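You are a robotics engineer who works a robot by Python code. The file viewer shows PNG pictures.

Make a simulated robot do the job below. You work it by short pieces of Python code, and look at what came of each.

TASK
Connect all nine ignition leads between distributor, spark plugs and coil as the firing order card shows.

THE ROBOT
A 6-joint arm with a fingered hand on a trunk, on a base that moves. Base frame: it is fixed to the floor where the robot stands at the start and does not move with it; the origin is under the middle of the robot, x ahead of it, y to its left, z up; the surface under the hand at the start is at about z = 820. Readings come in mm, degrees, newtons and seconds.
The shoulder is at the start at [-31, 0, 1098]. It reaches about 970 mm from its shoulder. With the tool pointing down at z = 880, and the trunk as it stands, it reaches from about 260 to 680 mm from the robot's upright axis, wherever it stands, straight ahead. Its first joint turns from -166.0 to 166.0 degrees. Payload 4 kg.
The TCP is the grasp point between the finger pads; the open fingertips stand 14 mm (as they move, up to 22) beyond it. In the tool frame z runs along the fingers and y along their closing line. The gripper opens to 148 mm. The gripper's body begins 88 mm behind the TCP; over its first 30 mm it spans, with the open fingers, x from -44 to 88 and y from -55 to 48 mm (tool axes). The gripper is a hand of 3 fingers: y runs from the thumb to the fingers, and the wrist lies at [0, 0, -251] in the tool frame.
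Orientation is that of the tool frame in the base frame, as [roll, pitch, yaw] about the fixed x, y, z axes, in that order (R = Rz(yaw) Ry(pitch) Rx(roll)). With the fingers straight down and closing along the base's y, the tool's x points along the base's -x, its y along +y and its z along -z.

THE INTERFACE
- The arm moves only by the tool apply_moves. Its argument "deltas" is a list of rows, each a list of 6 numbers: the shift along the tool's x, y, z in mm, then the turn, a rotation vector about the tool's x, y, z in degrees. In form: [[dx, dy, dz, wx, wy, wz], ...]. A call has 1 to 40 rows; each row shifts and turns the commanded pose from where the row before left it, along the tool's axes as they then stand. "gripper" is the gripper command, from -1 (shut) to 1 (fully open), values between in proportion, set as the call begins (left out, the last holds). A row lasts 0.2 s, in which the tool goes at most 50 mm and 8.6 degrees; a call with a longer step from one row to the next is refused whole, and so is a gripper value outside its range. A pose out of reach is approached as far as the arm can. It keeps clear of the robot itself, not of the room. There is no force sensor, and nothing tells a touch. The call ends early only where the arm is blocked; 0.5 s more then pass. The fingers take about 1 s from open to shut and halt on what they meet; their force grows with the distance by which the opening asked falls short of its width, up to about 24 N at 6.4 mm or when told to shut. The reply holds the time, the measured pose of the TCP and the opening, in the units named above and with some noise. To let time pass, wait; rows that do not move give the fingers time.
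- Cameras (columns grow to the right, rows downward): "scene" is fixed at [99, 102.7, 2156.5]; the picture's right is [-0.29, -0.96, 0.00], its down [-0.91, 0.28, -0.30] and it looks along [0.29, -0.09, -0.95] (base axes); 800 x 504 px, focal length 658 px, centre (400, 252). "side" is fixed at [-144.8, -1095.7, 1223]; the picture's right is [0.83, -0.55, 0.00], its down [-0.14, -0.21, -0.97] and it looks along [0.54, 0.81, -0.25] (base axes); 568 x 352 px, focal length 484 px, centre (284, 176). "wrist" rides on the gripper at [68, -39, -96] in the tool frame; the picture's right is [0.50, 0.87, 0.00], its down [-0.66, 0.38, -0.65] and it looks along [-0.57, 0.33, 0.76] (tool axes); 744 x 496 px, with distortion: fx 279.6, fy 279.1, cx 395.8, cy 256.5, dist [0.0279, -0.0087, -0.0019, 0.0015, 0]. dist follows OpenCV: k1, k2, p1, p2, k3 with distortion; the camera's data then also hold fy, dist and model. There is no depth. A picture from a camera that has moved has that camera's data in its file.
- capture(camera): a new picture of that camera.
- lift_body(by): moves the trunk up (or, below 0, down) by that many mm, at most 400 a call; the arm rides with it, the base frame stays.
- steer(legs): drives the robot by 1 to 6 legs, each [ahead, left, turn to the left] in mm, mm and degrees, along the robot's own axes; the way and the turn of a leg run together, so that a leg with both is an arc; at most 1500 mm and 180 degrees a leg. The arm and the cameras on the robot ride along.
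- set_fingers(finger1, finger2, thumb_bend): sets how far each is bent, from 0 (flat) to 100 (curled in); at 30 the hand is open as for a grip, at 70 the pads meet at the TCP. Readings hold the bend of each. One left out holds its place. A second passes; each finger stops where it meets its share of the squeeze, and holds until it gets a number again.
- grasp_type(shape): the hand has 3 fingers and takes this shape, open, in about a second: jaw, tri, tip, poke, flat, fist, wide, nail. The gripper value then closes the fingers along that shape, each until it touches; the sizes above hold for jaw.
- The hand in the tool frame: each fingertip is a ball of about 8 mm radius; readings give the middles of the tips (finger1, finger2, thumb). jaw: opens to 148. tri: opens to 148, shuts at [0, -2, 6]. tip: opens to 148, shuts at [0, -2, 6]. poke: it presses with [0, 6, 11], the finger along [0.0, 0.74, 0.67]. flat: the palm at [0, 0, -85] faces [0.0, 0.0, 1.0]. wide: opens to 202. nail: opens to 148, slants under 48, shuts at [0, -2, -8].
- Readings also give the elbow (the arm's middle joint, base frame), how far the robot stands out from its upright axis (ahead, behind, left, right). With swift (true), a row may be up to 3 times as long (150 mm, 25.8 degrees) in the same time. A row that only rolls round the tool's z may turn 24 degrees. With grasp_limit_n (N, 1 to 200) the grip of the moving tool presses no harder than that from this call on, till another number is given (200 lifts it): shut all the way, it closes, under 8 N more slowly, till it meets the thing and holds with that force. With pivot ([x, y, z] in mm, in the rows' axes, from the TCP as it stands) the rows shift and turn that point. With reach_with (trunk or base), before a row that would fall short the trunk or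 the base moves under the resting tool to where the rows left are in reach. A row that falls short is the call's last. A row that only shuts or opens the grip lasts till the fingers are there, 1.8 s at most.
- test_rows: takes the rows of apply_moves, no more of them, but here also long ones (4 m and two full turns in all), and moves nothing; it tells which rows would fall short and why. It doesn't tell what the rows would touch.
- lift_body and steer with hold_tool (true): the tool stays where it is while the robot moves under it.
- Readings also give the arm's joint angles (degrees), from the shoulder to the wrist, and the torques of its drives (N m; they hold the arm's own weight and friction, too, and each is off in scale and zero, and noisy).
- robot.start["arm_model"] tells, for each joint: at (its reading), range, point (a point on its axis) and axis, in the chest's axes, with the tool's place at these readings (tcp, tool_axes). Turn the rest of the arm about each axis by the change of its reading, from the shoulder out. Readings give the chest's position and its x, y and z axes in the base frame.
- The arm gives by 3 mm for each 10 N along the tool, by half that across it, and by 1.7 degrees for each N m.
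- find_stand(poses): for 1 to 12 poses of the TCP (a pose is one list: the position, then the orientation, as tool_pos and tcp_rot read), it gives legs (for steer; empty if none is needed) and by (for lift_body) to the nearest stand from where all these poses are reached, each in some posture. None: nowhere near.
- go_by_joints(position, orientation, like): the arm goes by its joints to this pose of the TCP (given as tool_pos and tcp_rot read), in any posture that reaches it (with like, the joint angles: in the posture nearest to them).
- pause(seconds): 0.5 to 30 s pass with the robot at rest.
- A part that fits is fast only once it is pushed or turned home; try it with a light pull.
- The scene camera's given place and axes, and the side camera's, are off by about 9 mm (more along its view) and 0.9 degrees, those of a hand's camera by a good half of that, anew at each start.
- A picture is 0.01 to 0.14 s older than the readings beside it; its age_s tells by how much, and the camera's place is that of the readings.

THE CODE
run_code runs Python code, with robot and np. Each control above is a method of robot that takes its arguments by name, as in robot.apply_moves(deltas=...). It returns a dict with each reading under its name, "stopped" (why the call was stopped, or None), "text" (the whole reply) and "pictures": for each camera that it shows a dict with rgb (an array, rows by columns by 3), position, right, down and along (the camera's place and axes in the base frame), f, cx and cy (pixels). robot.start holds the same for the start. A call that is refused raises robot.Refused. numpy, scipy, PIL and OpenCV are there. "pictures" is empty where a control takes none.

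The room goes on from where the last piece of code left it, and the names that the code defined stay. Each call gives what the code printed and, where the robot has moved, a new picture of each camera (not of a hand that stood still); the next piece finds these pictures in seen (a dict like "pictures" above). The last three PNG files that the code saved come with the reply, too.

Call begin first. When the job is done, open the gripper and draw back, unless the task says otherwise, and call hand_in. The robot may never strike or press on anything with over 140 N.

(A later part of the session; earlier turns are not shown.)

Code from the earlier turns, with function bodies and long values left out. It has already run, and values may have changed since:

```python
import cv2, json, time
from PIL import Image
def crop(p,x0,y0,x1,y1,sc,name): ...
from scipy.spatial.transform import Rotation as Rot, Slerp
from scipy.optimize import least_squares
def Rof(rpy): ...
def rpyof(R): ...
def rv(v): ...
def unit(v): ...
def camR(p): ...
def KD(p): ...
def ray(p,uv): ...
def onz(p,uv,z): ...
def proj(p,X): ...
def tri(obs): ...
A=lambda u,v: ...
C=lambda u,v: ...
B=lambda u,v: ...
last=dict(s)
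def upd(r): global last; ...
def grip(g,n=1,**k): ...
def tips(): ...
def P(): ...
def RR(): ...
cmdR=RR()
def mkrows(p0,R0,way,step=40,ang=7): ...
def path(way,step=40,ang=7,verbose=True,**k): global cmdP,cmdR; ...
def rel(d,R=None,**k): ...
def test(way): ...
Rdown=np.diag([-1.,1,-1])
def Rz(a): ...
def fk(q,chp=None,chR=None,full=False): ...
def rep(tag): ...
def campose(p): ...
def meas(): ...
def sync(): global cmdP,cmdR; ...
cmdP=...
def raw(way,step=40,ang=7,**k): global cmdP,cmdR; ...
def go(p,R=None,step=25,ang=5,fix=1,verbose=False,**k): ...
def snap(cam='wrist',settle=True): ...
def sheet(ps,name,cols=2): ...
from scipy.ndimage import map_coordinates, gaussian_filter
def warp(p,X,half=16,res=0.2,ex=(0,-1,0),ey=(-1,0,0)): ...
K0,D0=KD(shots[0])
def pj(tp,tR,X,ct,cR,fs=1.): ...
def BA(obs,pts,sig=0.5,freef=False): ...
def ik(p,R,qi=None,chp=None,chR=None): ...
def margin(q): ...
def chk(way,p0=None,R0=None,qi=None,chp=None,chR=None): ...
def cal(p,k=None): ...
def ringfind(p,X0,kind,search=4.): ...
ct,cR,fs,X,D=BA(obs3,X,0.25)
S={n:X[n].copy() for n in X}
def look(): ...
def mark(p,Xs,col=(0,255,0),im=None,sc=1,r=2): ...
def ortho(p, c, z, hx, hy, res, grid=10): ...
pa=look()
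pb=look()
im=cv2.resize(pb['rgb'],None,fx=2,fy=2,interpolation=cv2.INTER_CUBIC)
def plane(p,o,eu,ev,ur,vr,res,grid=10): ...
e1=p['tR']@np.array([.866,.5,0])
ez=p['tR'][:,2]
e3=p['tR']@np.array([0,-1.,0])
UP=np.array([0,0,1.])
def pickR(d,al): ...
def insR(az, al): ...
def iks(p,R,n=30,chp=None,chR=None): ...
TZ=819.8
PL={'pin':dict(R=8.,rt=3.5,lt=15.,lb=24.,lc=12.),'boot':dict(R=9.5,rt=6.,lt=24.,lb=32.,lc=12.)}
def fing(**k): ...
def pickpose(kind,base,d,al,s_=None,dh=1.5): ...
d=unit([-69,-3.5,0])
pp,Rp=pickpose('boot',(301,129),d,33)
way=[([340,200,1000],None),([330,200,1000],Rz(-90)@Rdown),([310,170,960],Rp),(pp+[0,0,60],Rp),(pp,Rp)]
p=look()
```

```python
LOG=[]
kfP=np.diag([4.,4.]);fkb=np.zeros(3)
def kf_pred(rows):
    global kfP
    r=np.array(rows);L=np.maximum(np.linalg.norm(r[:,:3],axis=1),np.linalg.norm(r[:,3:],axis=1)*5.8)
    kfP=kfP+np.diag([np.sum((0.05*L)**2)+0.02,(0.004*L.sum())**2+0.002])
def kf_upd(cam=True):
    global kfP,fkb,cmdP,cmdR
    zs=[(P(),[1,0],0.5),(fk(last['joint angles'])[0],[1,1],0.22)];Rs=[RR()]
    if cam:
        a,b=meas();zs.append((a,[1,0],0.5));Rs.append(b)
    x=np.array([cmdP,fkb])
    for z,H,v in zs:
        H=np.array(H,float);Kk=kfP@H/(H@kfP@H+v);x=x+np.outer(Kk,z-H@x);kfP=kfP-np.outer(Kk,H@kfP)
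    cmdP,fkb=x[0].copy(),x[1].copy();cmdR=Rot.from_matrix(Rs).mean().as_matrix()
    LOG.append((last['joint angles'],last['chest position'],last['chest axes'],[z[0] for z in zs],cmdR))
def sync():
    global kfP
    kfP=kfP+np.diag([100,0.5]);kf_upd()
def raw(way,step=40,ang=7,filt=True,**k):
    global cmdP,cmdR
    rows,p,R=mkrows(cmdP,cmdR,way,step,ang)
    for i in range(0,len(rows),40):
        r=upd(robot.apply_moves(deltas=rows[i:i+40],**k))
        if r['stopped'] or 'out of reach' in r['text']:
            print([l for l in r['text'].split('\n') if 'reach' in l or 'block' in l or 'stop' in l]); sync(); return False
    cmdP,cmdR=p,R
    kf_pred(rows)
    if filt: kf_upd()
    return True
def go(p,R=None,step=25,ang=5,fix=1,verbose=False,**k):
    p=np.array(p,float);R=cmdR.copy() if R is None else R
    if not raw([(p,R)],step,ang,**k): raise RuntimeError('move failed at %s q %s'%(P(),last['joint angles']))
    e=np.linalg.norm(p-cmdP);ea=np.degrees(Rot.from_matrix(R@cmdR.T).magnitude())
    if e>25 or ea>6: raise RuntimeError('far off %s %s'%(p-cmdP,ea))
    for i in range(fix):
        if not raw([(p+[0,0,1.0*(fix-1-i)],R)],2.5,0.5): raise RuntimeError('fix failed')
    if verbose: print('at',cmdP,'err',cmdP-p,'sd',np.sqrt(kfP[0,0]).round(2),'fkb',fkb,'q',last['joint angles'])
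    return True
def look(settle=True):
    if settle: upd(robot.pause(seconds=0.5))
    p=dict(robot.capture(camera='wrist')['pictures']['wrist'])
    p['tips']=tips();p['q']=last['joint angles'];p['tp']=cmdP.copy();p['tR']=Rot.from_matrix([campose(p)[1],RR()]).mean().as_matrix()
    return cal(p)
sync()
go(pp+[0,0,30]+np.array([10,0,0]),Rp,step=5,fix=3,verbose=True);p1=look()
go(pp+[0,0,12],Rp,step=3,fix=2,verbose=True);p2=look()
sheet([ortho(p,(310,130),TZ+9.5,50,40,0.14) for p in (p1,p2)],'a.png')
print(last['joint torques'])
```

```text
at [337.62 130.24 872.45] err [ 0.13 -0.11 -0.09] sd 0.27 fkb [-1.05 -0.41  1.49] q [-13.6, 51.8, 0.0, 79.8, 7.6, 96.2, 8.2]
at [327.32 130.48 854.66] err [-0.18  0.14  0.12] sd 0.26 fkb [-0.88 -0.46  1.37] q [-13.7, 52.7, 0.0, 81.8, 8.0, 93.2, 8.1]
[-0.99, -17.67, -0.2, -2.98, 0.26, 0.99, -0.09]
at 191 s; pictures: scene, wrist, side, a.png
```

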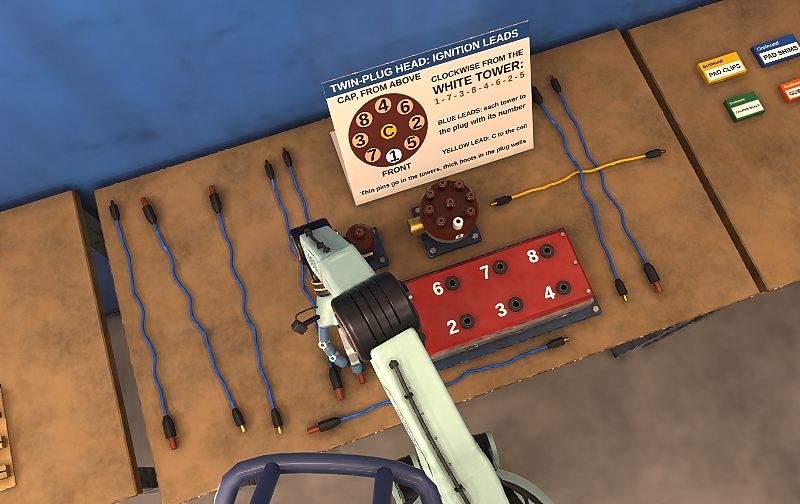

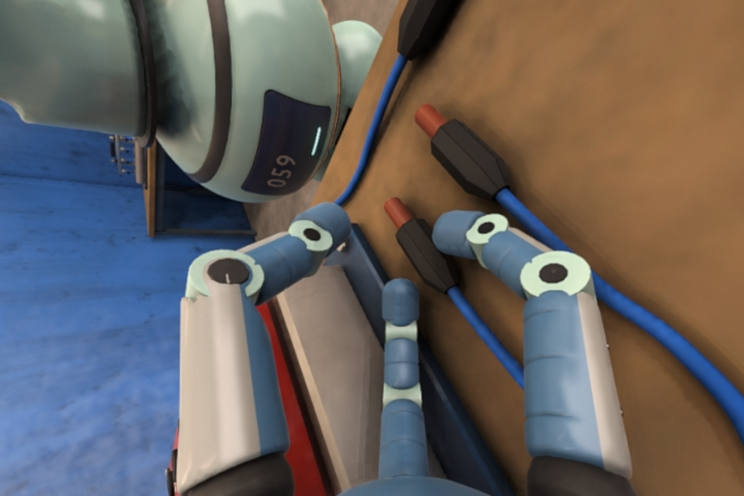

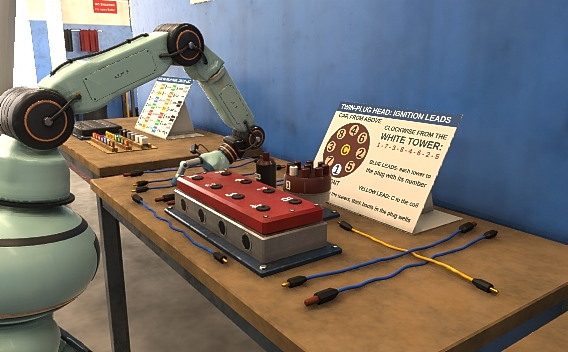

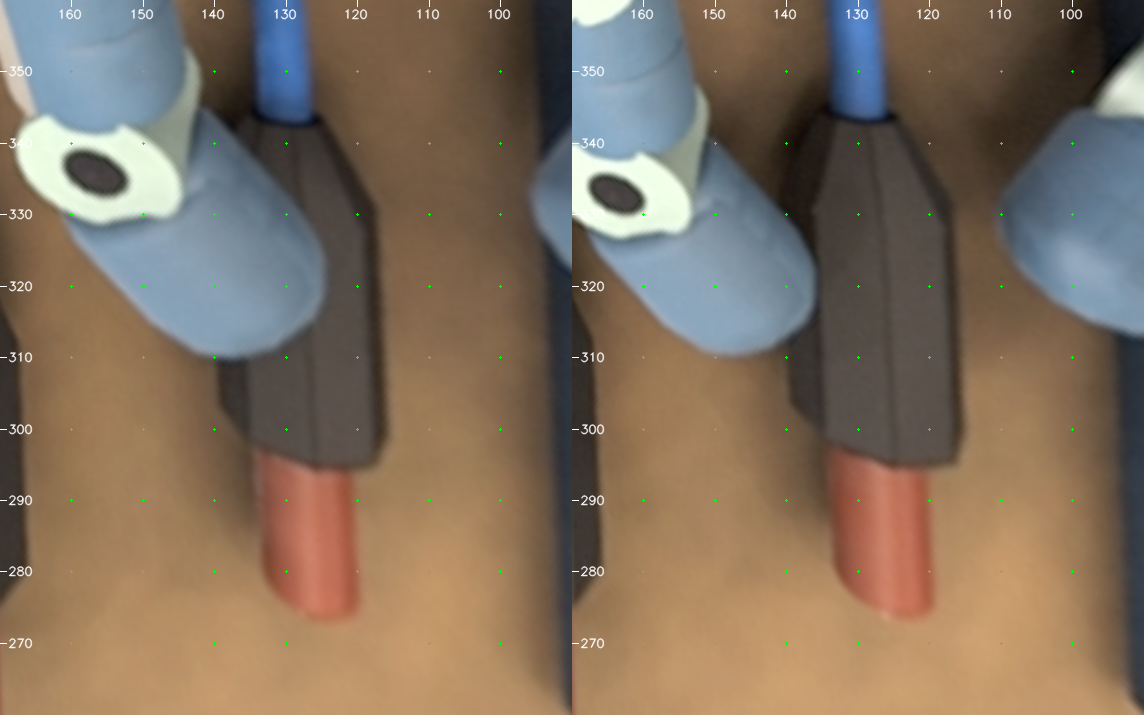

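```python
pp,Rp=pickpose('boot',(300.5,127.7),d,33,dh=2.0)
for h in (6,3,1.5,0):
    go(pp+[0,0,h],Rp,step=2,fix=0);print(h,cmdP-pp,last['joint torques'],last['fingertips'])
def tipsW(): return cmdP+tips()@cmdR.T
print(tipsW())
fing(finger1=70,finger2=70);print(tipsW());print(last['text'])
p=look()
def zoom(p,c=(400,250),h=110,sc=4,g=0.75):
    im=p['rgb'][c[1]-h:c[1]+h,c[0]-h:c[0]+h]
    return (255*(cv2.resize(im,None,fx=sc,fy=sc,interpolation=cv2.INTER_CUBIC)/255.)**g).astype(np.uint8)
Image.fromarray(zoom(p)).save('a.png')
```

```text
6 [0.56 0.17 6.37] [-0.85, -16.98, -0.13, -3.04, 0.11, 0.68, -0.08] [[21.9, 12.5, 6.1], [-22.2, 12.0, 6.4], [-0.2, -36.3, 5.7]]
3 [-0.13  0.68  4.35] [1.82, -14.73, -0.16, -1.9, -1.25, -0.7, -0.18] [[21.9, 12.5, 6.1], [-20.3, 14.4, 6.0], [-0.2, -36.3, 5.7]]
1.5 [0.31 0.93 1.47] [4.23, -13.86, -0.17, -1.52, -1.81, -0.71, -0.17] [[21.9, 12.5, 6.1], [-21.5, 8.9, 3.1], [-0.2, -36.3, 5.7]]
0 [-0.15  0.48  1.15] [4.33, -12.26, -0.19, -1.7, -2.04, -2.57, -0.39] [[21.9, 12.5, 6.1], [-19.6, 12.4, 5.0], [-0.2, -36.3, 5.7]]
[[327.47 151.36 830.2 ]
 [330.48 109.97 831.26]
 [302.19 128.29 871.42]]
bend [63.0, 64.0, 55.0] tips [[16.0, 8.0, 10.6], [-14.0, 4.8, 10.0], [0.1, -34.9, 5.3]]
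[[321.55 145.16 831.55]
 [321.85 115.16 834.82]
 [303.28 128.64 870.46]]
time: 196.1
tool_pos: [326.4, 127.1, 842.7]
tcp_rot: [-122.6, -0.5, 92.5]
finger_gap: 31.4
shape: fingers
bend: [63.0, 64.0, 55.0]
fingertips: [[16.0, 8.0, 10.6], [-14.0, 4.8, 10.0], [0.1, -34.9, 5.3]]
joint angles: [-13.2, 54.2, 0.0, 81.2, 8.0, 92.6, 7.3]
joint torques: [-0.46, -15.81, -0.31, -2.29, 0.11, 0.62, -0.09]
elbow: [311.8, 71.5, 1236.3]
trunk travel left (down, up): [-250.0, 67.0]
robot x, y, heading: [-0.1, -3.9, 0.2]
stands out: [595.0, 293.0, 350.0, 260.0]
chest position: [-59.8, 0.1, 1103.4]
chest axes: [[0.988, 0.0, -0.1542], [0.0, 1.0, 0.0], [0.1542, 0.0, 0.988]]
at 197 s; pictures: scene, wrist, side, a.png
```

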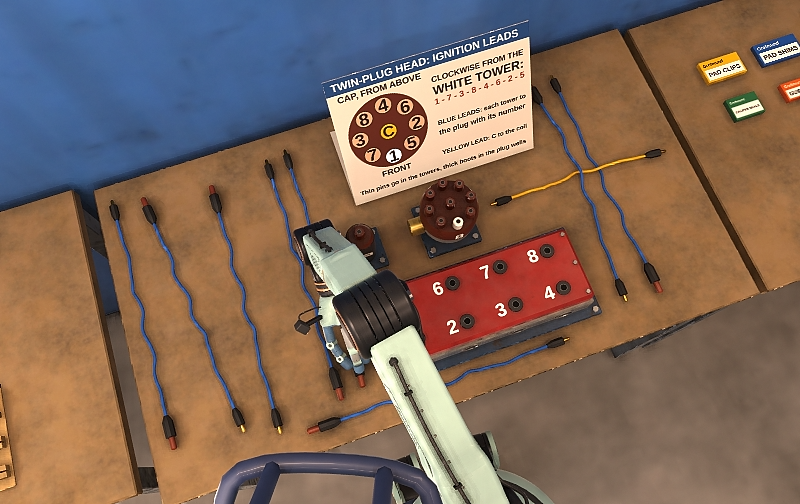

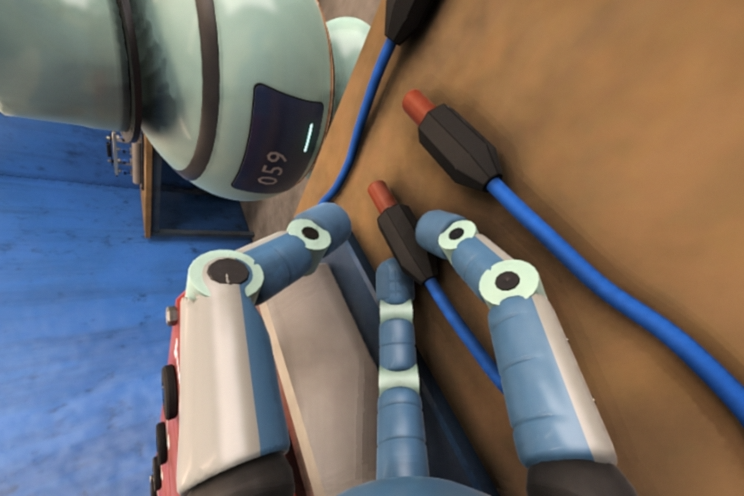

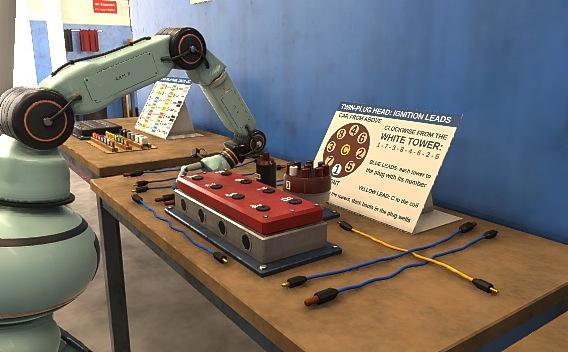

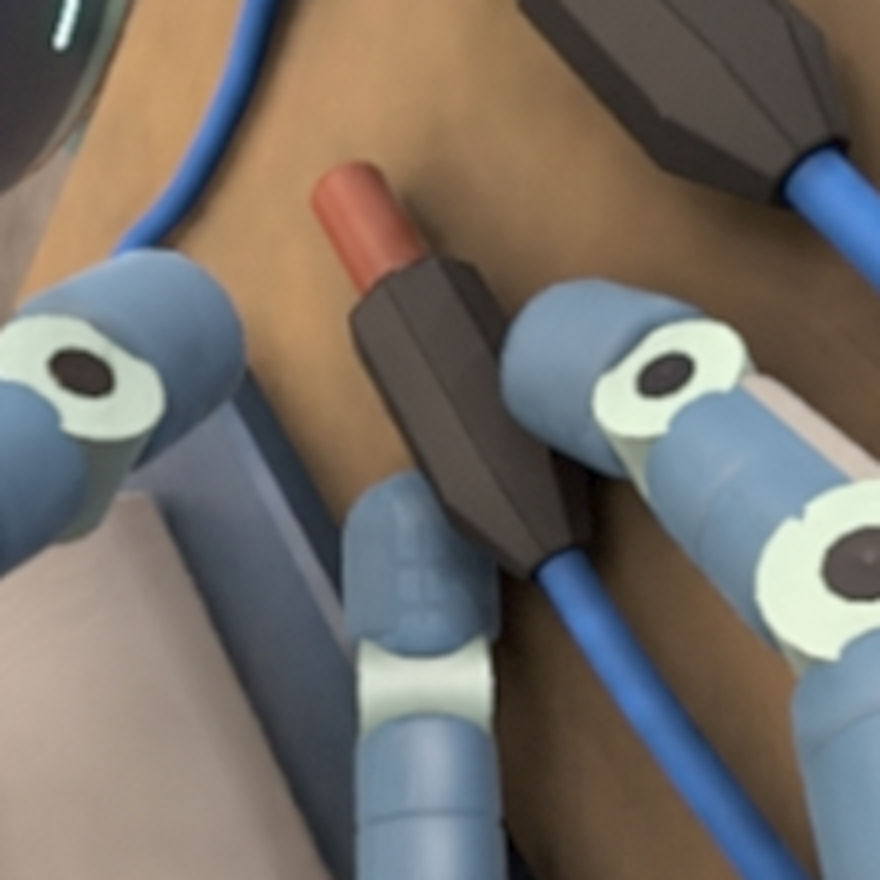

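```python
go(cmdP+[0,4,10],Rp,step=3,fix=0);print(last['fingertips'],last['joint torques'])
go(cmdP+[0,25,30],Rp,step=5,fix=1);print(last['fingertips'],last['joint torques'])
p1=look()
fing(thumb_bend=64);p2=look()
sheet([zoom(p1,sc=3),zoom(p2,sc=3)],'a.png')
```

```text
[[15.9, 11.3, 11.9], [-15.4, 4.3, 11.1], [0.1, -34.9, 5.3]] [-1.14, -17.42, -0.27, -3.07, 0.31, 1.17, -0.06]
[[15.9, 11.3, 11.9], [-15.4, 4.3, 11.1], [0.1, -34.9, 5.3]] [-1.42, -17.5, -0.26, -3.28, 0.3, 1.17, -0.04]
bend [62.0, 64.0, 64.0] tips [[15.9, 11.3, 11.9], [-15.4, 4.3, 11.1], [-0.2, -19.3, 5.9]]
at 202 s; pictures: scene, wrist, side, a.png
```

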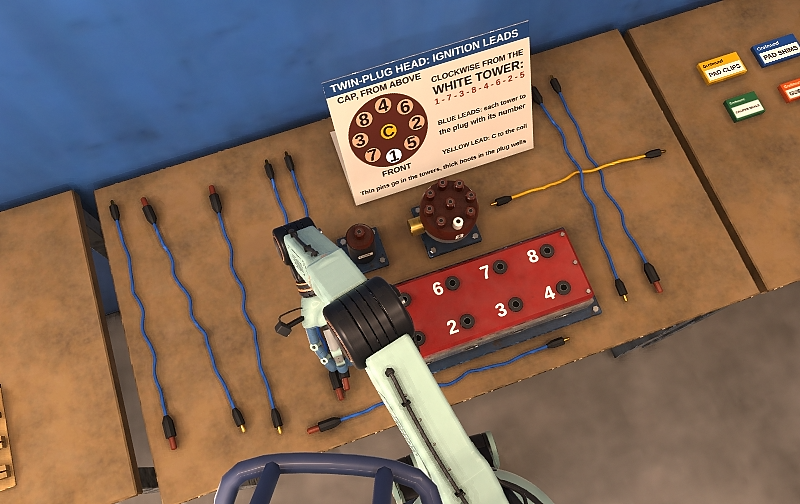

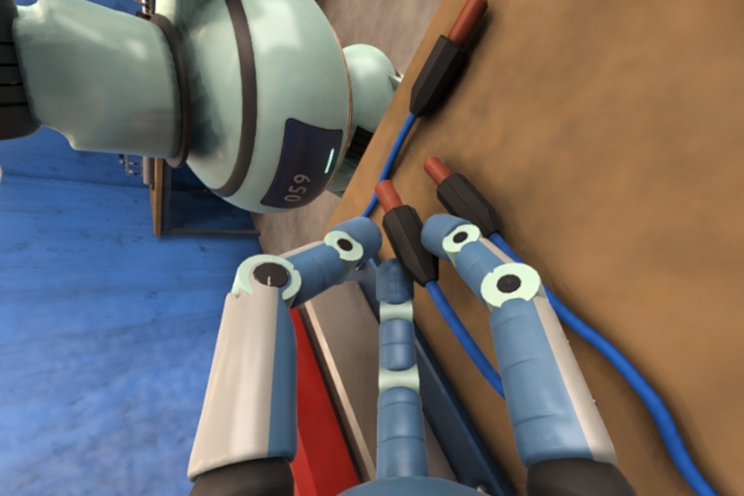

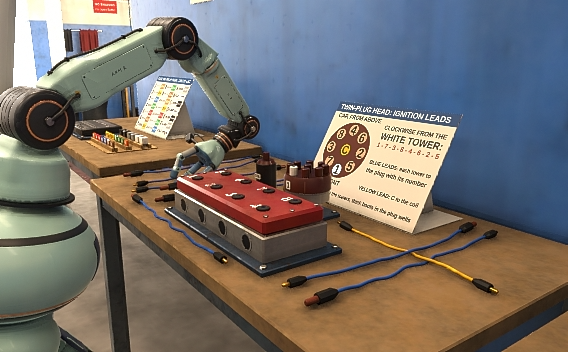

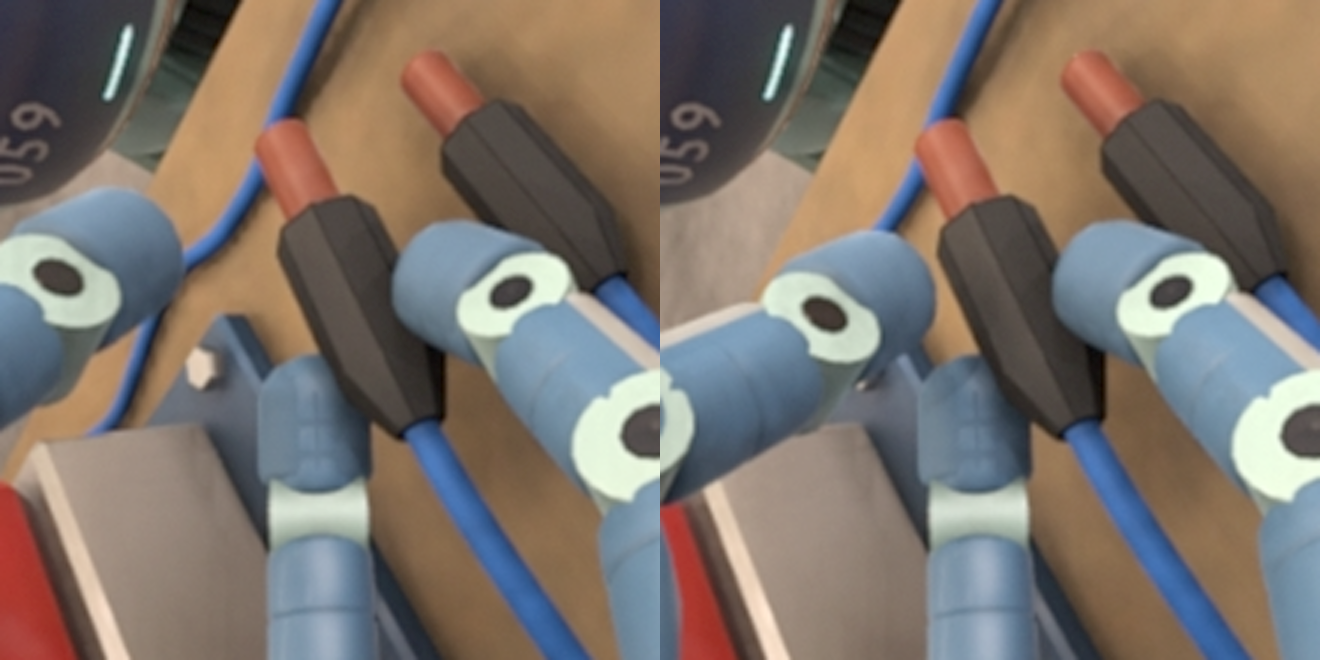

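```python
from scipy.spatial import ConvexHull
from matplotlib.path import Path as MPath
```

```text
Traceback (most recent call last):
  File "code20", line 3, in <module>
    from matplotlib.path import Path as MPath
ModuleNotFoundError: No module named 'matplotlib'
at 202 s; pictures: none, as the robot has not moved
```

```python
from scipy.spatial import ConvexHull
for m in PL.values(): m.update(re=4.5,ch=1.3,cl=2.0)
def pverts(m):
    a=np.radians(22.5+45*np.arange(8));o=np.stack([np.cos(a),np.sin(a),0*a],1)/np.cos(np.pi/8);ez=np.array([0,0,1.])
    body=np.vstack([o*(m['R']-0.6),o*m['R']-ez*0.8,o*m['R']-ez*m['lb'],o*m['re']-ez*(m['lb']+m['lc'])])
    a=np.radians(15*np.arange(24));o=np.stack([np.cos(a),np.sin(a),0*a],1)
    tip=np.vstack([o*m['rt'],o*m['rt']+ez*(m['lt']-m['cl']),o*(m['rt']-m['ch'])+ez*m['lt']])
    return body,tip
def frame(d,up=(0,0,1)):
    d=unit(d);x=np.cross(up,d)
    if np.linalg.norm(x)<0.2: x=np.cross([1,0,0],d)
    x=unit(x);return np.array([x,np.cross(d,x),d]).T
def pjc(p,Xw):
    c=(Xw-p['position'])@camR(p)
    x=c[:,0]/c[:,2];y=c[:,1]/c[:,2];r2=x*x+y*y;k=1+D0[0]*r2+D0[1]*r2*r2
    return np.stack([K0[0,0]*(x*k+2*D0[2]*x*y+D0[3]*(r2+2*x*x))+K0[0,2],K0[1,1]*(y*k+D0[2]*(r2+2*y*y)+2*D0[3]*x*y)+K0[1,2]],1)
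def inside(poly,q,marg=0):
    e=np.roll(poly,-1,0)-poly;n=np.stack([e[:,1],-e[:,0]],1);n/=np.linalg.norm(n,axis=1)[:,None]+1e-9
    return (((q[:,None,:]-poly[None])*n[None]).sum(2)<marg).all(1)
def silh(p,m,b,F,sp=1.5):
    out=[];V=pverts(m);polys=[];H=[]
    for v in V:
        uv=pjc(p,b+v@F.T);h=ConvexHull(uv).vertices;polys.append(uv[h]);H.append(h)
    front=(p['position']-b)@F[:,2]>0
    for k in (0,1):
        h=H[k];poly=polys[k];e=np.roll(poly,-1,0)-poly;L=np.linalg.norm(e,axis=1);cum=np.r_[0,np.cumsum(L)]
        t=np.arange(0,cum[-1],sp);i=np.searchsorted(cum,t,'right')-1;f=(t-cum[i])/L[i]
        uv=poly[i]+e[i]*f[:,None];n=np.stack([e[i,1],-e[i,0]],1)/L[i][:,None]
        keep=np.ones(len(t),bool)
        if k==1 and not front: keep=~inside(polys[0],uv,1.5)
        if k==0 and front: keep=~inside(polys[1],uv,1.0)
        out.append((np.full(keep.sum(),k),h[i][keep],np.roll(h,-1)[i][keep],f[keep],uv[keep],n[keep]))
    return [np.concatenate(x) for x in zip(*out)]
def samp(im,uv): return np.stack([map_coordinates(im[...,c],[uv[...,1],uv[...,0]],order=1,mode='nearest') for c in range(3)],-1)
def prep(p):
    if 'g' not in p: p['g']=cv2.GaussianBlur((255*(p['rgb']/255.)**0.8).astype(np.float32),(0,0),0.6)
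    return p['g']
def cls(c,kind):
    r,g,b=c[...,0],c[...,1],c[...,2];mx=c.max(-1);mn=c.min(-1)
    body=(mx<115)&(mx-mn<0.24*mx+5)&(b<r+9)
    tip=((r>1.38*g)&(g>b-4)&(r>70)&(r<2.5*g)) if kind=='boot' else ((r>b*1.6)&(g>0.6*r)&(r>70)|(mn>170)&(r>b+15))
    fin=(b>r+8)|(g>r+3)
    return body,tip,fin
def edges(p,kind,m,b,F,w):
    k,i0,i1,f,uv,n=silh(p,m,b,F);im=prep(p)
    t=np.arange(-w-2,w+2.01,0.25);C=samp(im,uv[:,None]+n[:,None]*t[None,:,None])
    bo,ti,fi=cls(C,kind);own=np.where((k==0)[:,None],bo,ti)
    G=np.linalg.norm(C[:,10:-6]-C[:,6:-10],axis=2);ins=own[:,:-16]|own[:,2:-14];outs=own[:,16:];tt=t[8:-8]
    Sx=G*ins*np.where(outs,0.5 if kind=='boot' else 0.8,1)*np.where((k==0)[:,None]&outs,0.3,1)*np.exp(-0.5*(tt/(w*0.9))**2)
    j=Sx.argmax(1);ar=np.arange(len(j))
    for it in range(3):
        jm=np.clip(j-1,0,len(tt)-1);jp=np.clip(j+1,0,len(tt)-1);j=np.where(G[ar,jp]>G[ar,j],jp,np.where(G[ar,jm]>G[ar,j],jm,j))
    ok=(Sx.max(1)>7)&(j>0)&(j<len(tt)-1)
    off=tt[j];wt=np.minimum(G[ar,j]/30,1)*np.where(fi[ar,np.minimum(j+16,len(t)-1)],0.4,1)
    return k[ok],i0[ok],i1[ok],f[ok],(uv+n*off[:,None])[ok],n[ok],wt[ok],len(ok)
def fitplug(ps,kind,b,F,prior=None,dims=(),ws=(7,5,3,3,2,2)):
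    m0=dict(PL[kind]);b=np.array(b,float);ps=ps if isinstance(ps,list) else [ps]
    for w in ws:
        E=[edges(p,kind,m0,b,F,w) for p in ps]
        def un(x):
            m=dict(m0)
            for i,dn in enumerate(dims): m[dn]+=x[6+i]
            return b+x[:3],F@rv(x[3:6]),m
        def res(x):
            bb,FF,m=un(x);V=pverts(m);VV=np.vstack(V);r=[]
            for p,(k,i0,i1,f,uv,n,wt,_) in zip(ps,E):
                o=k*len(V[0]);U=pjc(p,bb+VV@FF.T);Q=U[i0+o]*(1-f[:,None])+U[i1+o]*f[:,None]
                e=((Q-uv)*n).sum(1);c=0.25*w
                r.append(wt*np.sign(e)*np.sqrt(c*c*np.log1p((e/c)**2))/0.5)
            r.append(x[:3]/15);r.append(x[3:6]/20)
            if prior is not None: r.append(np.atleast_1d(prior(bb,FF)))
            return np.concatenate(r)
        So=least_squares(res,np.zeros(6+len(dims)),max_nfev=30);b,F,m0=un(So.x)
    ne=sum(len(e[0]) for e in E);r=So.fun[:ne]
    return dict(b=b,F=F,d=F[:,2],m=m0,kind=kind,tip=b+F[:,2]*m0['lt'],n=int((np.abs(r)<1).sum()),N=sum(e[7] for e in E),rms=float(np.sqrt(np.mean(r**2))*0.5))
def overlay(p,fits,c=None,h=70,sc=5,extra=None):
    fits=fits if isinstance(fits,list) else [fits]
    if c is None: c=pjc(p,fits[0]['b'][None]-8*fits[0]['d'])[0]
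    c=(int(np.clip(c[0],h,744-h)),int(np.clip(c[1],h,496-h)));im=zoom(p,c,h,sc)
    def dot(u,col,r=1): cv2.circle(im,(int((u[0]-c[0]+h+.5)*sc),int((u[1]-c[1]+h+.5)*sc)),r,col,-1)
    for f in fits:
        for u in silh(p,f['m'],f['b'],f['F'],2)[4]: dot(u,(0,255,0))
    if extra is not None:
        for u in pjc(p,np.atleast_2d(extra)): dot(u,(255,0,255))
    return im
def tprior(kind): return lambda b,F:[(b[2]-TZ-PL[kind]['R'])/0.3,F[2,2]/0.01,F[2,0]/0.05]
dims=('R','rt','lt','lb','lc','re','ch')
f1=fitplug(pa,'pin',[246.5,308.7,827.8],frame([-1,-.03,0]),tprior('pin'),dims)
f2=fitplug(pa,'pin',[271,378,827.8],frame([-1,-.17,0]),tprior('pin'),dims)
f3=fitplug(pb,'boot',[283,178,829.3],frame([-1,-.04,0]),tprior('boot'),dims)
for f in (f1,f2,f3): print(f['b'],f['d'],{k:round(float(v),2) for k,v in f['m'].items()},f['n'],f['N'],f['rms'])
sheet([overlay(pa,f1,h=55,sc=4),overlay(pa,f2,h=55,sc=4),overlay(pb,f3,h=55,sc=4)],'a.png',3)
```

```text
[245.83 309.16 827.8 ] [-1.   -0.02 -0.  ] {'R': 8.44, 'rt': 2.75, 'lt': 13.93, 'lb': 22.69, 'lc': 13.03, 're': 4.55, 'ch': 1.46, 'cl': 2.0} 150 184 0.30673543114854307
[269.85 378.73 827.8 ] [-0.99 -0.14 -0.  ] {'R': 7.91, 'rt': 2.54, 'lt': 13.26, 'lb': 24.44, 'lc': 10.62, 're': 4.69, 'ch': 0.78, 'cl': 2.0} 128 153 0.3304893176164893
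[281.6 177.9 829.3] [-1.   -0.03 -0.  ] {'R': 9.67, 'rt': 6.02, 'lt': 23.45, 'lb': 31.9, 'lc': 12.01, 're': 4.29, 'ch': 2.15, 'cl': 2.0} 190 195 0.19119953095453582
at 202 s; pictures: a.png
```

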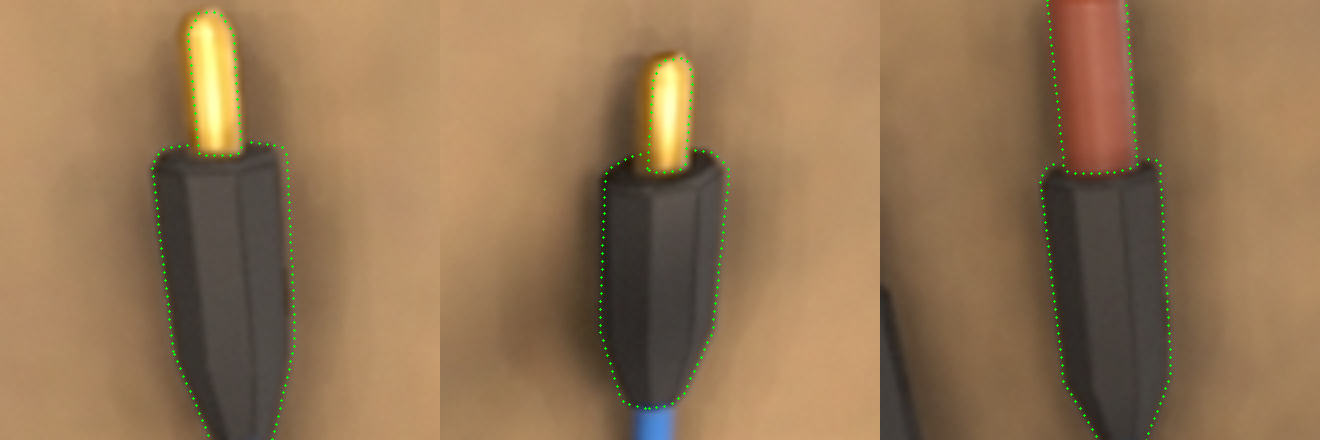

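```python
PL['pin'].update(R=8.1,rt=3.0,lt=14.,lb=24.,lc=12.,re=4.5,ch=1.3);PL['boot'].update(R=9.55,rt=6.,lt=23.7,lb=32.,lc=12.,re=4.4,ch=2.)
def toolcam(p):
    q=dict(p);q['position']=ct.copy();q['right'],q['down'],q['along']=cR.T;return q
def inhand(p,kind,init=None,mode='pinch',verbose=True):
    q=toolcam(p);T=p['tips'];m=PL[kind]
    mid=(T[0]+T[1])/2 if mode=='pinch' else T.mean(0)
    def prior(b,F):
        v=mid-b;v=v-F[:,2]*(v@F[:,2])
        return [v[0]/0.6,v[1]/(3 if mode=='pinch' else 1),v[2]/3]
    inits=[] if init is None else [(init['b'],init['F'])]
    if init is None:
        for al in ((15,30,42) if mode=='pinch' else (0,)):
            for s_ in (m['lb']-14,m['lb']-8,m['lb']-2):
                dd=np.array([0,-np.sin(np.radians(al)),np.cos(np.radians(al))]);inits.append((mid+dd*s_,frame(dd,(0,-1,0))))
    fs_=[]
    for b,F in inits:
        try: fs_.append(fitplug(q,kind,b,F,prior,ws=(8,5,3)))
        except Exception as e: pass
    f=max(fs_,key=lambda f:f['n']);fs_=[fitplug(q,kind,f['b'],f['F']@rv([0,0,a]),prior,ws=(3,2,2)) for a in (0,15,30)]
    f=max(fs_,key=lambda f:f['n']-40*f['rms']);f['q']=q;dd=f['d']
    v=mid-f['b'];f['s']=-v@dd
    if verbose: print('in hand: tip',f['tip'],'alpha %.1f yaw %.1f  s %.1f'%(np.degrees(np.arctan2(-dd[1],dd[2])),np.degrees(np.arcsin(dd[0])),f['s']),'n',f['n'],f['N'],'rms %.2f'%f['rms'],
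        'tip dists',[round(float(np.linalg.norm(np.cross(t-f['b'],dd))),1) for t in T],'tip s',((f['b']-T)@dd).round(1))
    return f
h=inhand(p2,'boot');ims=[overlay(h['q'],h,h=65,sc=4)]
for tb in (67,70,75):
    fing(thumb_bend=tb);p=look();h=inhand(p,'boot',h);ims.append(overlay(h['q'],h,h=65,sc=4))
sheet(ims,'a.png')
```

```text
in hand: tip [  5.21 -15.35  57.82] alpha 30.1 yaw 7.0  s 28.2 n 151 192 rms 0.23 tip dists [17.1, 15.7, 29.4] tip s [27.7 28.7 19.6]
bend [62.0, 64.0, 67.0] tips [[15.9, 11.3, 11.9], [-15.4, 4.3, 11.1], [-0.4, -14.0, 6.1]]
in hand: tip [  4.97 -15.18  57.96] alpha 29.8 yaw 6.7  s 28.2 n 135 192 rms 0.24 tip dists [17.0, 15.7, 24.7] tip s [27.8 28.7 22.2]
bend [62.0, 64.0, 70.0] tips [[15.9, 11.3, 11.9], [-15.4, 4.3, 11.1], [-0.2, -7.6, 5.8]]
in hand: tip [  5.15 -15.3   57.79] alpha 29.9 yaw 6.9  s 28.2 n 120 192 rms 0.24 tip dists [17.0, 15.7, 19.3] tip s [27.7 28.6 25.5]
bend [61.0, 63.0, 79.0] tips [[16.0, 14.0, 11.6], [-14.3, 7.1, 10.4], [0.3, 1.4, 1.0]]
in hand: tip [  6.46 -17.42  56.64] alpha 33.9 yaw 8.8  s 28.5 n 136 196 rms 0.24 tip dists [17.0, 15.2, 18.4] tip s [27.  30.1 34.8]
at 207 s; pictures: scene, wrist, side, a.png
```

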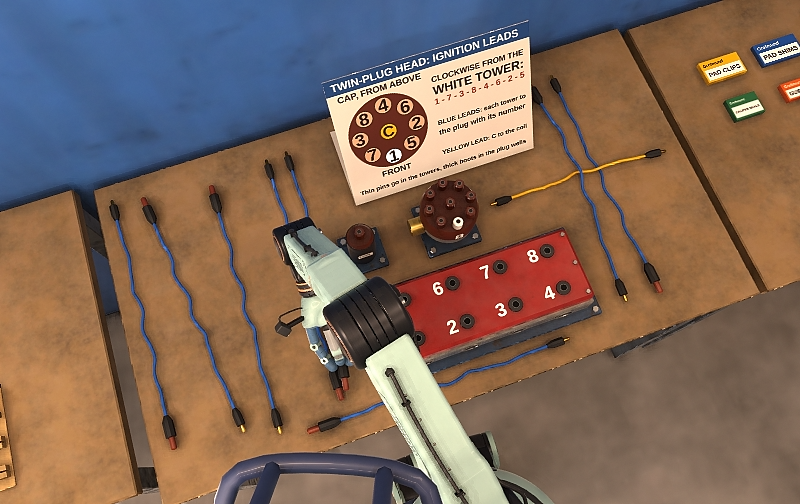

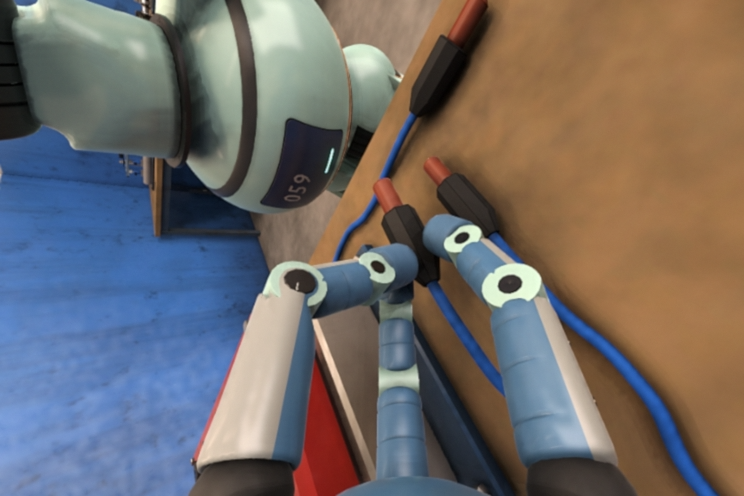

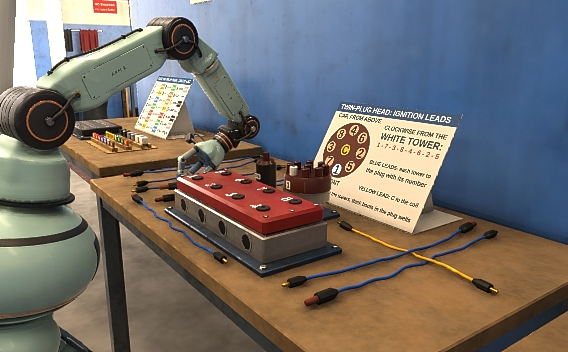

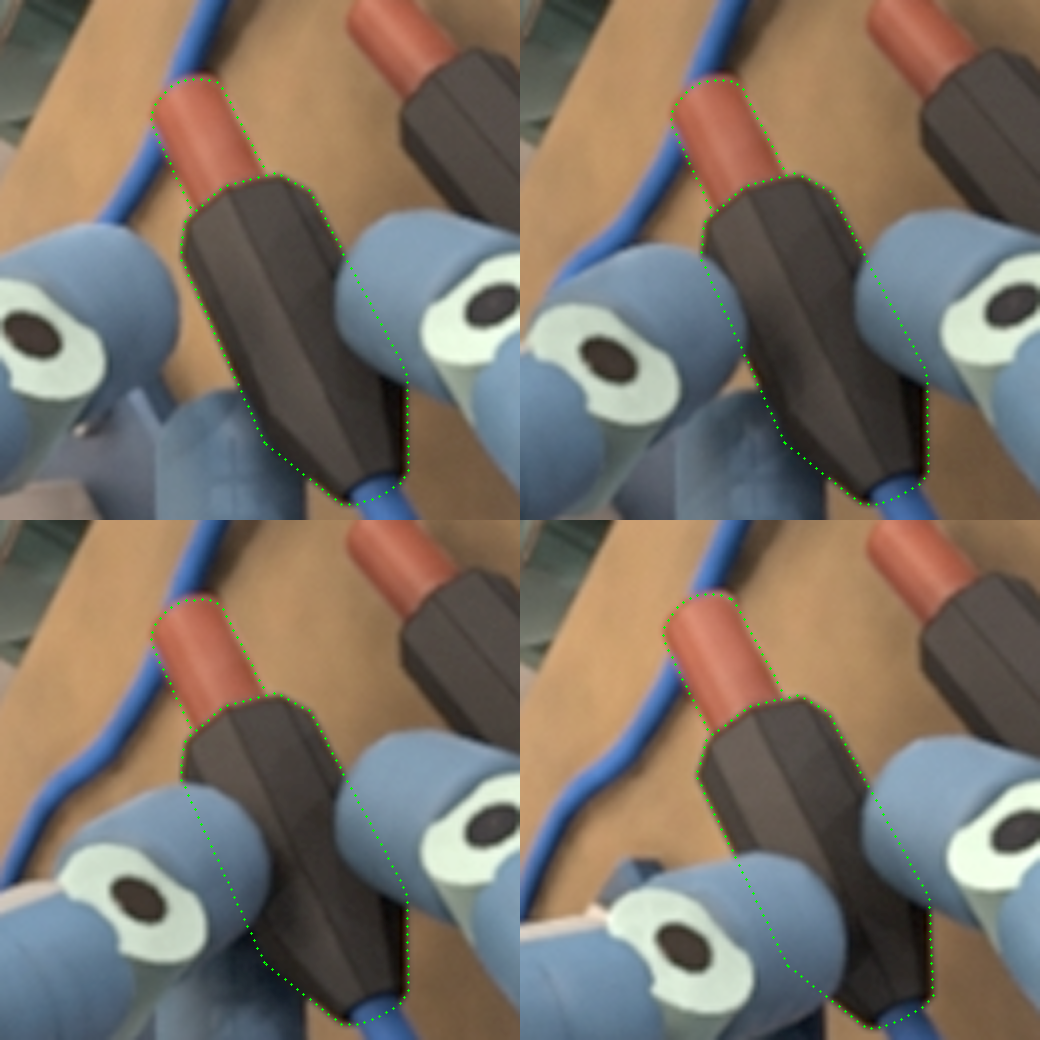

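```python
def alignR(dT,az):
    al=np.degrees(np.arctan2(-dT[1],dT[2]));R=insR(az,al);w=R@dT
    ax=np.cross(w,-UP);n=np.linalg.norm(ax)
    return R if n<1e-9 else Rot.from_rotvec(ax/n*np.arcsin(n)).as_matrix()@R
def tipto(h,Xw,R): return np.array(Xw,float)-R@h['tip']
fing(thumb_bend=68);p=look();h=inhand(p,'boot',h)
for az in (180,200,220,240,260):
    R=alignR(h['d'],az);print(az,chk([(cmdP+[0,0,130],None),([350,100,1040],R),(tipto(h,S['w1']+[0,0,30],R),R),(tipto(h,S['w1']-[0,0,25],R),R)]))
```

```text
bend [61.0, 65.0, 66.0] tips [[15.4, 10.6, 12.0], [-14.5, 4.5, 9.7], [0.5, -9.9, 2.8]]
in hand: tip [  6.07 -16.67  57.03] alpha 32.6 yaw 8.2  s 28.5 n 137 196 rms 0.24 tip dists [16.8, 15.2, 22.9] tip s [27.1 30.  27.3]
180 {'q': array([ -11.,   -9.,    0.,  159., -125.,   17.,  130.]), 'margin': np.float64(-11.9), 'err': np.float64(0.0), 'jump': np.float64(58.4)}
200 {'q': array([   6.,  -10.,    0.,  160.,  144.,   14., -170.]), 'margin': np.float64(-12.6), 'err': np.float64(0.0), 'jump': np.float64(83.7)}
220 {'q': array([  20.,   -6.,    0.,  155.,   95.,   27., -151.]), 'margin': np.float64(-8.2), 'err': np.float64(0.0), 'jump': np.float64(30.5)}
240 {'q': array([  26.,   -0.,    0.,  148.,   72.,   38., -152.]), 'margin': np.float64(-0.6), 'err': np.float64(0.0), 'jump': np.float64(19.4)}
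260 {'q': array([  27.,    6.,    0.,  138.,   56.,   47., -156.]), 'margin': np.float64(7.1), 'err': np.float64(0.0), 'jump': np.float64(13.4)}
at 208 s; pictures: scene, wrist, side
```

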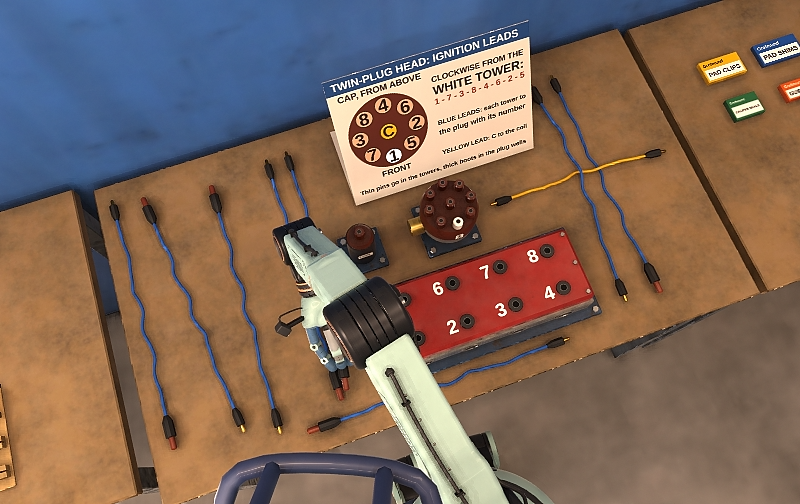

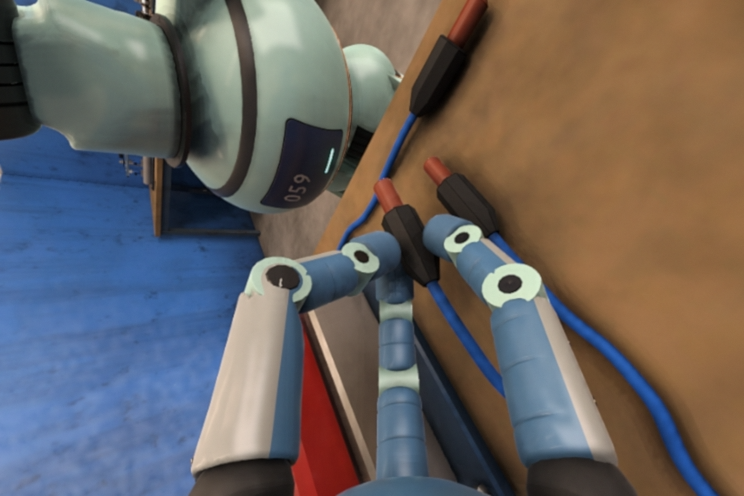

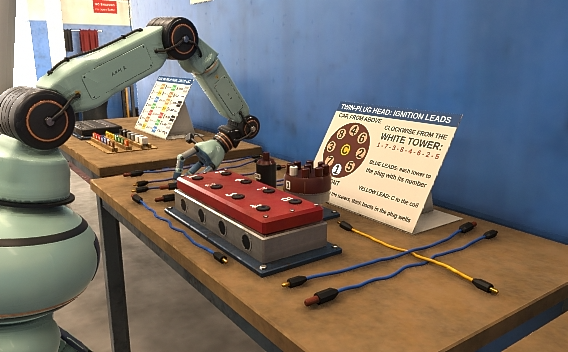

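```python
R=alignR(h['d'],260)
go(cmdP+[0,0,100],None,step=15,fix=0)
go([390,100,1020],R,step=15,ang=4,fix=0)
go(tipto(h,[395,60,960],R),R,step=10,fix=1,verbose=True)
p=look();h=inhand(p,'boot',h)
def cap(cam): return dict(robot.capture(camera=cam)['pictures'][cam])
Image.fromarray(overlay(h['q'],h,h=80,sc=4)).save('a.png')
crop(cap('side'),120,40,360,240,4,'b.png')
```

```text
at [ 390.22   43.64 1017.37] err [ 0.19 -0.29  0.07] sd 0.33 fkb [0.56 0.3  0.63] q [13.9, 3.8, 0.0, 125.2, 49.9, 49.2, -132.1]
in hand: tip [ 10.52 -27.03  48.24] alpha 47.3 yaw 12.6  s 28.8 n 145 212 rms 0.25 tip dists [16.6, 15.3, 21.4] tip s [27.8 29.9 22.4]
at 219 s; pictures: scene, wrist, side, a.png, b.png
```

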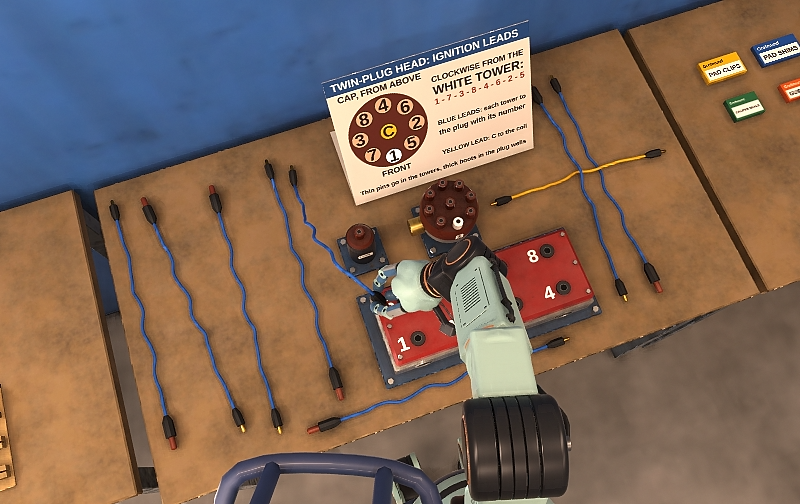

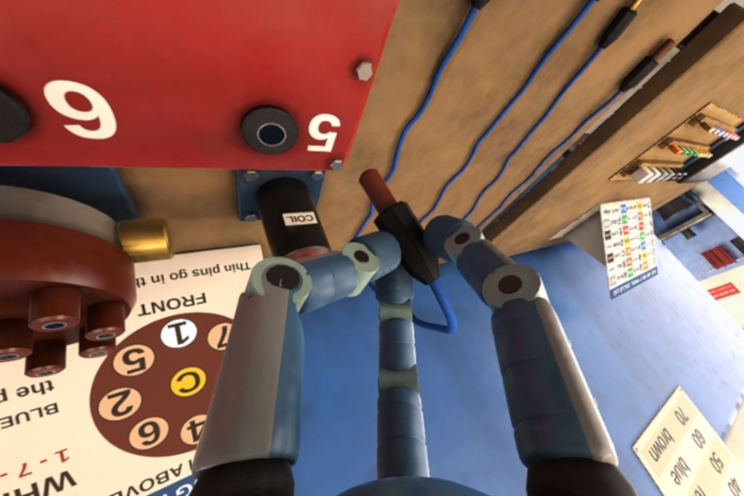

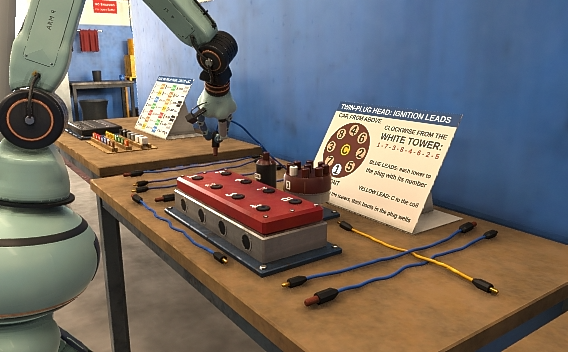

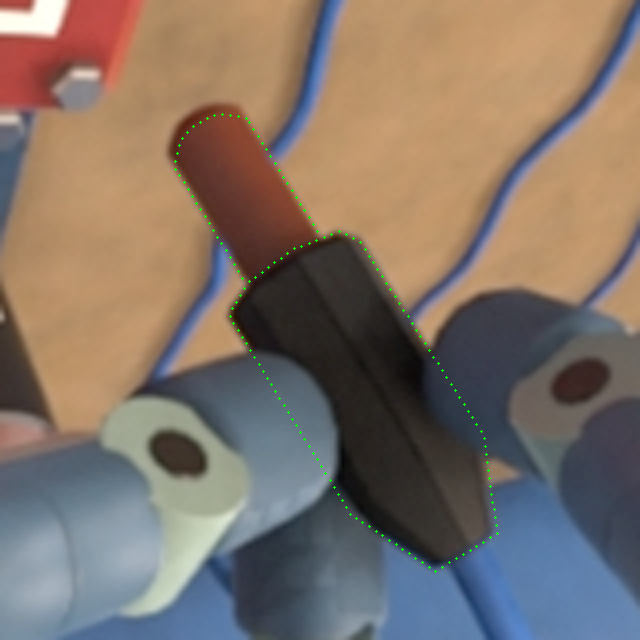

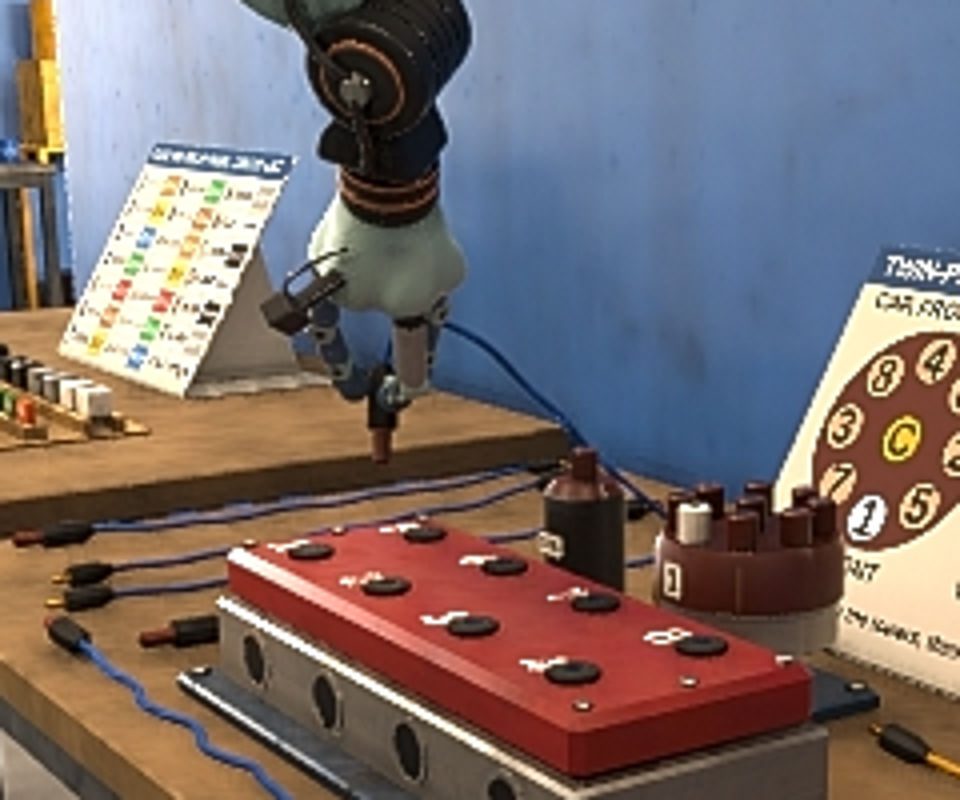

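```python
def cls(c,kind):
    r,g,b=c[...,0],c[...,1],c[...,2];mx=c.max(-1);mn=c.min(-1)
    body=(mx<115)&(mx-mn<0.24*mx+5)&(b<r+9)
    tip=((r>1.33*g)&(g>b-6)&(r>45)&(r<2.5*g)) if kind=='boot' else ((r>b*1.6)&(g>0.6*r)&(r>50)|(mn>170)&(r>b+15))
    fin=(b>r+8)|(g>r+3)
    return body,tip,fin
h=inhand(p,'boot',h);ims=[overlay(h['q'],h,h=60,sc=5)]
im=prep(p);k,i0,i1,f,uv,n=silh(h['q'],h['m'],h['b'],h['F'])
u0=pjc(h['q'],np.array([h['b']+h['d']*t for t in np.arange(20,34,1.)]));print(samp(im,u0).round(0))
fing(thumb_bend=72);p=look();h=inhand(p,'boot',h);ims.append(overlay(h['q'],h,h=60,sc=5));sheet(ims,'a.png')
```

```text
in hand: tip [ 12.93 -29.02  45.43] alpha 52.2 yaw 16.1  s 28.7 n 168 218 rms 0.24 tip dists [17.4, 15.0, 21.8] tip s [27.  30.4 20.8]
[[108.  56.  43.]
 [107.  54.  42.]
 [108.  54.  41.]
 [106.  53.  39.]
 [ 96.  42.  27.]
 [116.  69.  47.]
 [160. 122.  92.]
 [164. 129.  95.]
 [166. 130.  95.]
 [169. 132.  94.]
 [170. 132.  93.]
 [168. 131.  92.]
 [166. 129.  91.]
 [165. 129.  91.]]
bend [61.0, 65.0, 72.0] tips [[15.8, 13.9, 11.7], [-14.5, 4.5, 9.7], [-0.5, -4.2, 4.0]]
in hand: tip [ 14.88 -28.13  44.92] alpha 51.6 yaw 18.2  s 27.8 n 155 218 rms 0.28 tip dists [17.6, 15.2, 18.3] tip s [26.9 28.6 22.3]
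at 221 s; pictures: scene, wrist, side, a.png
```

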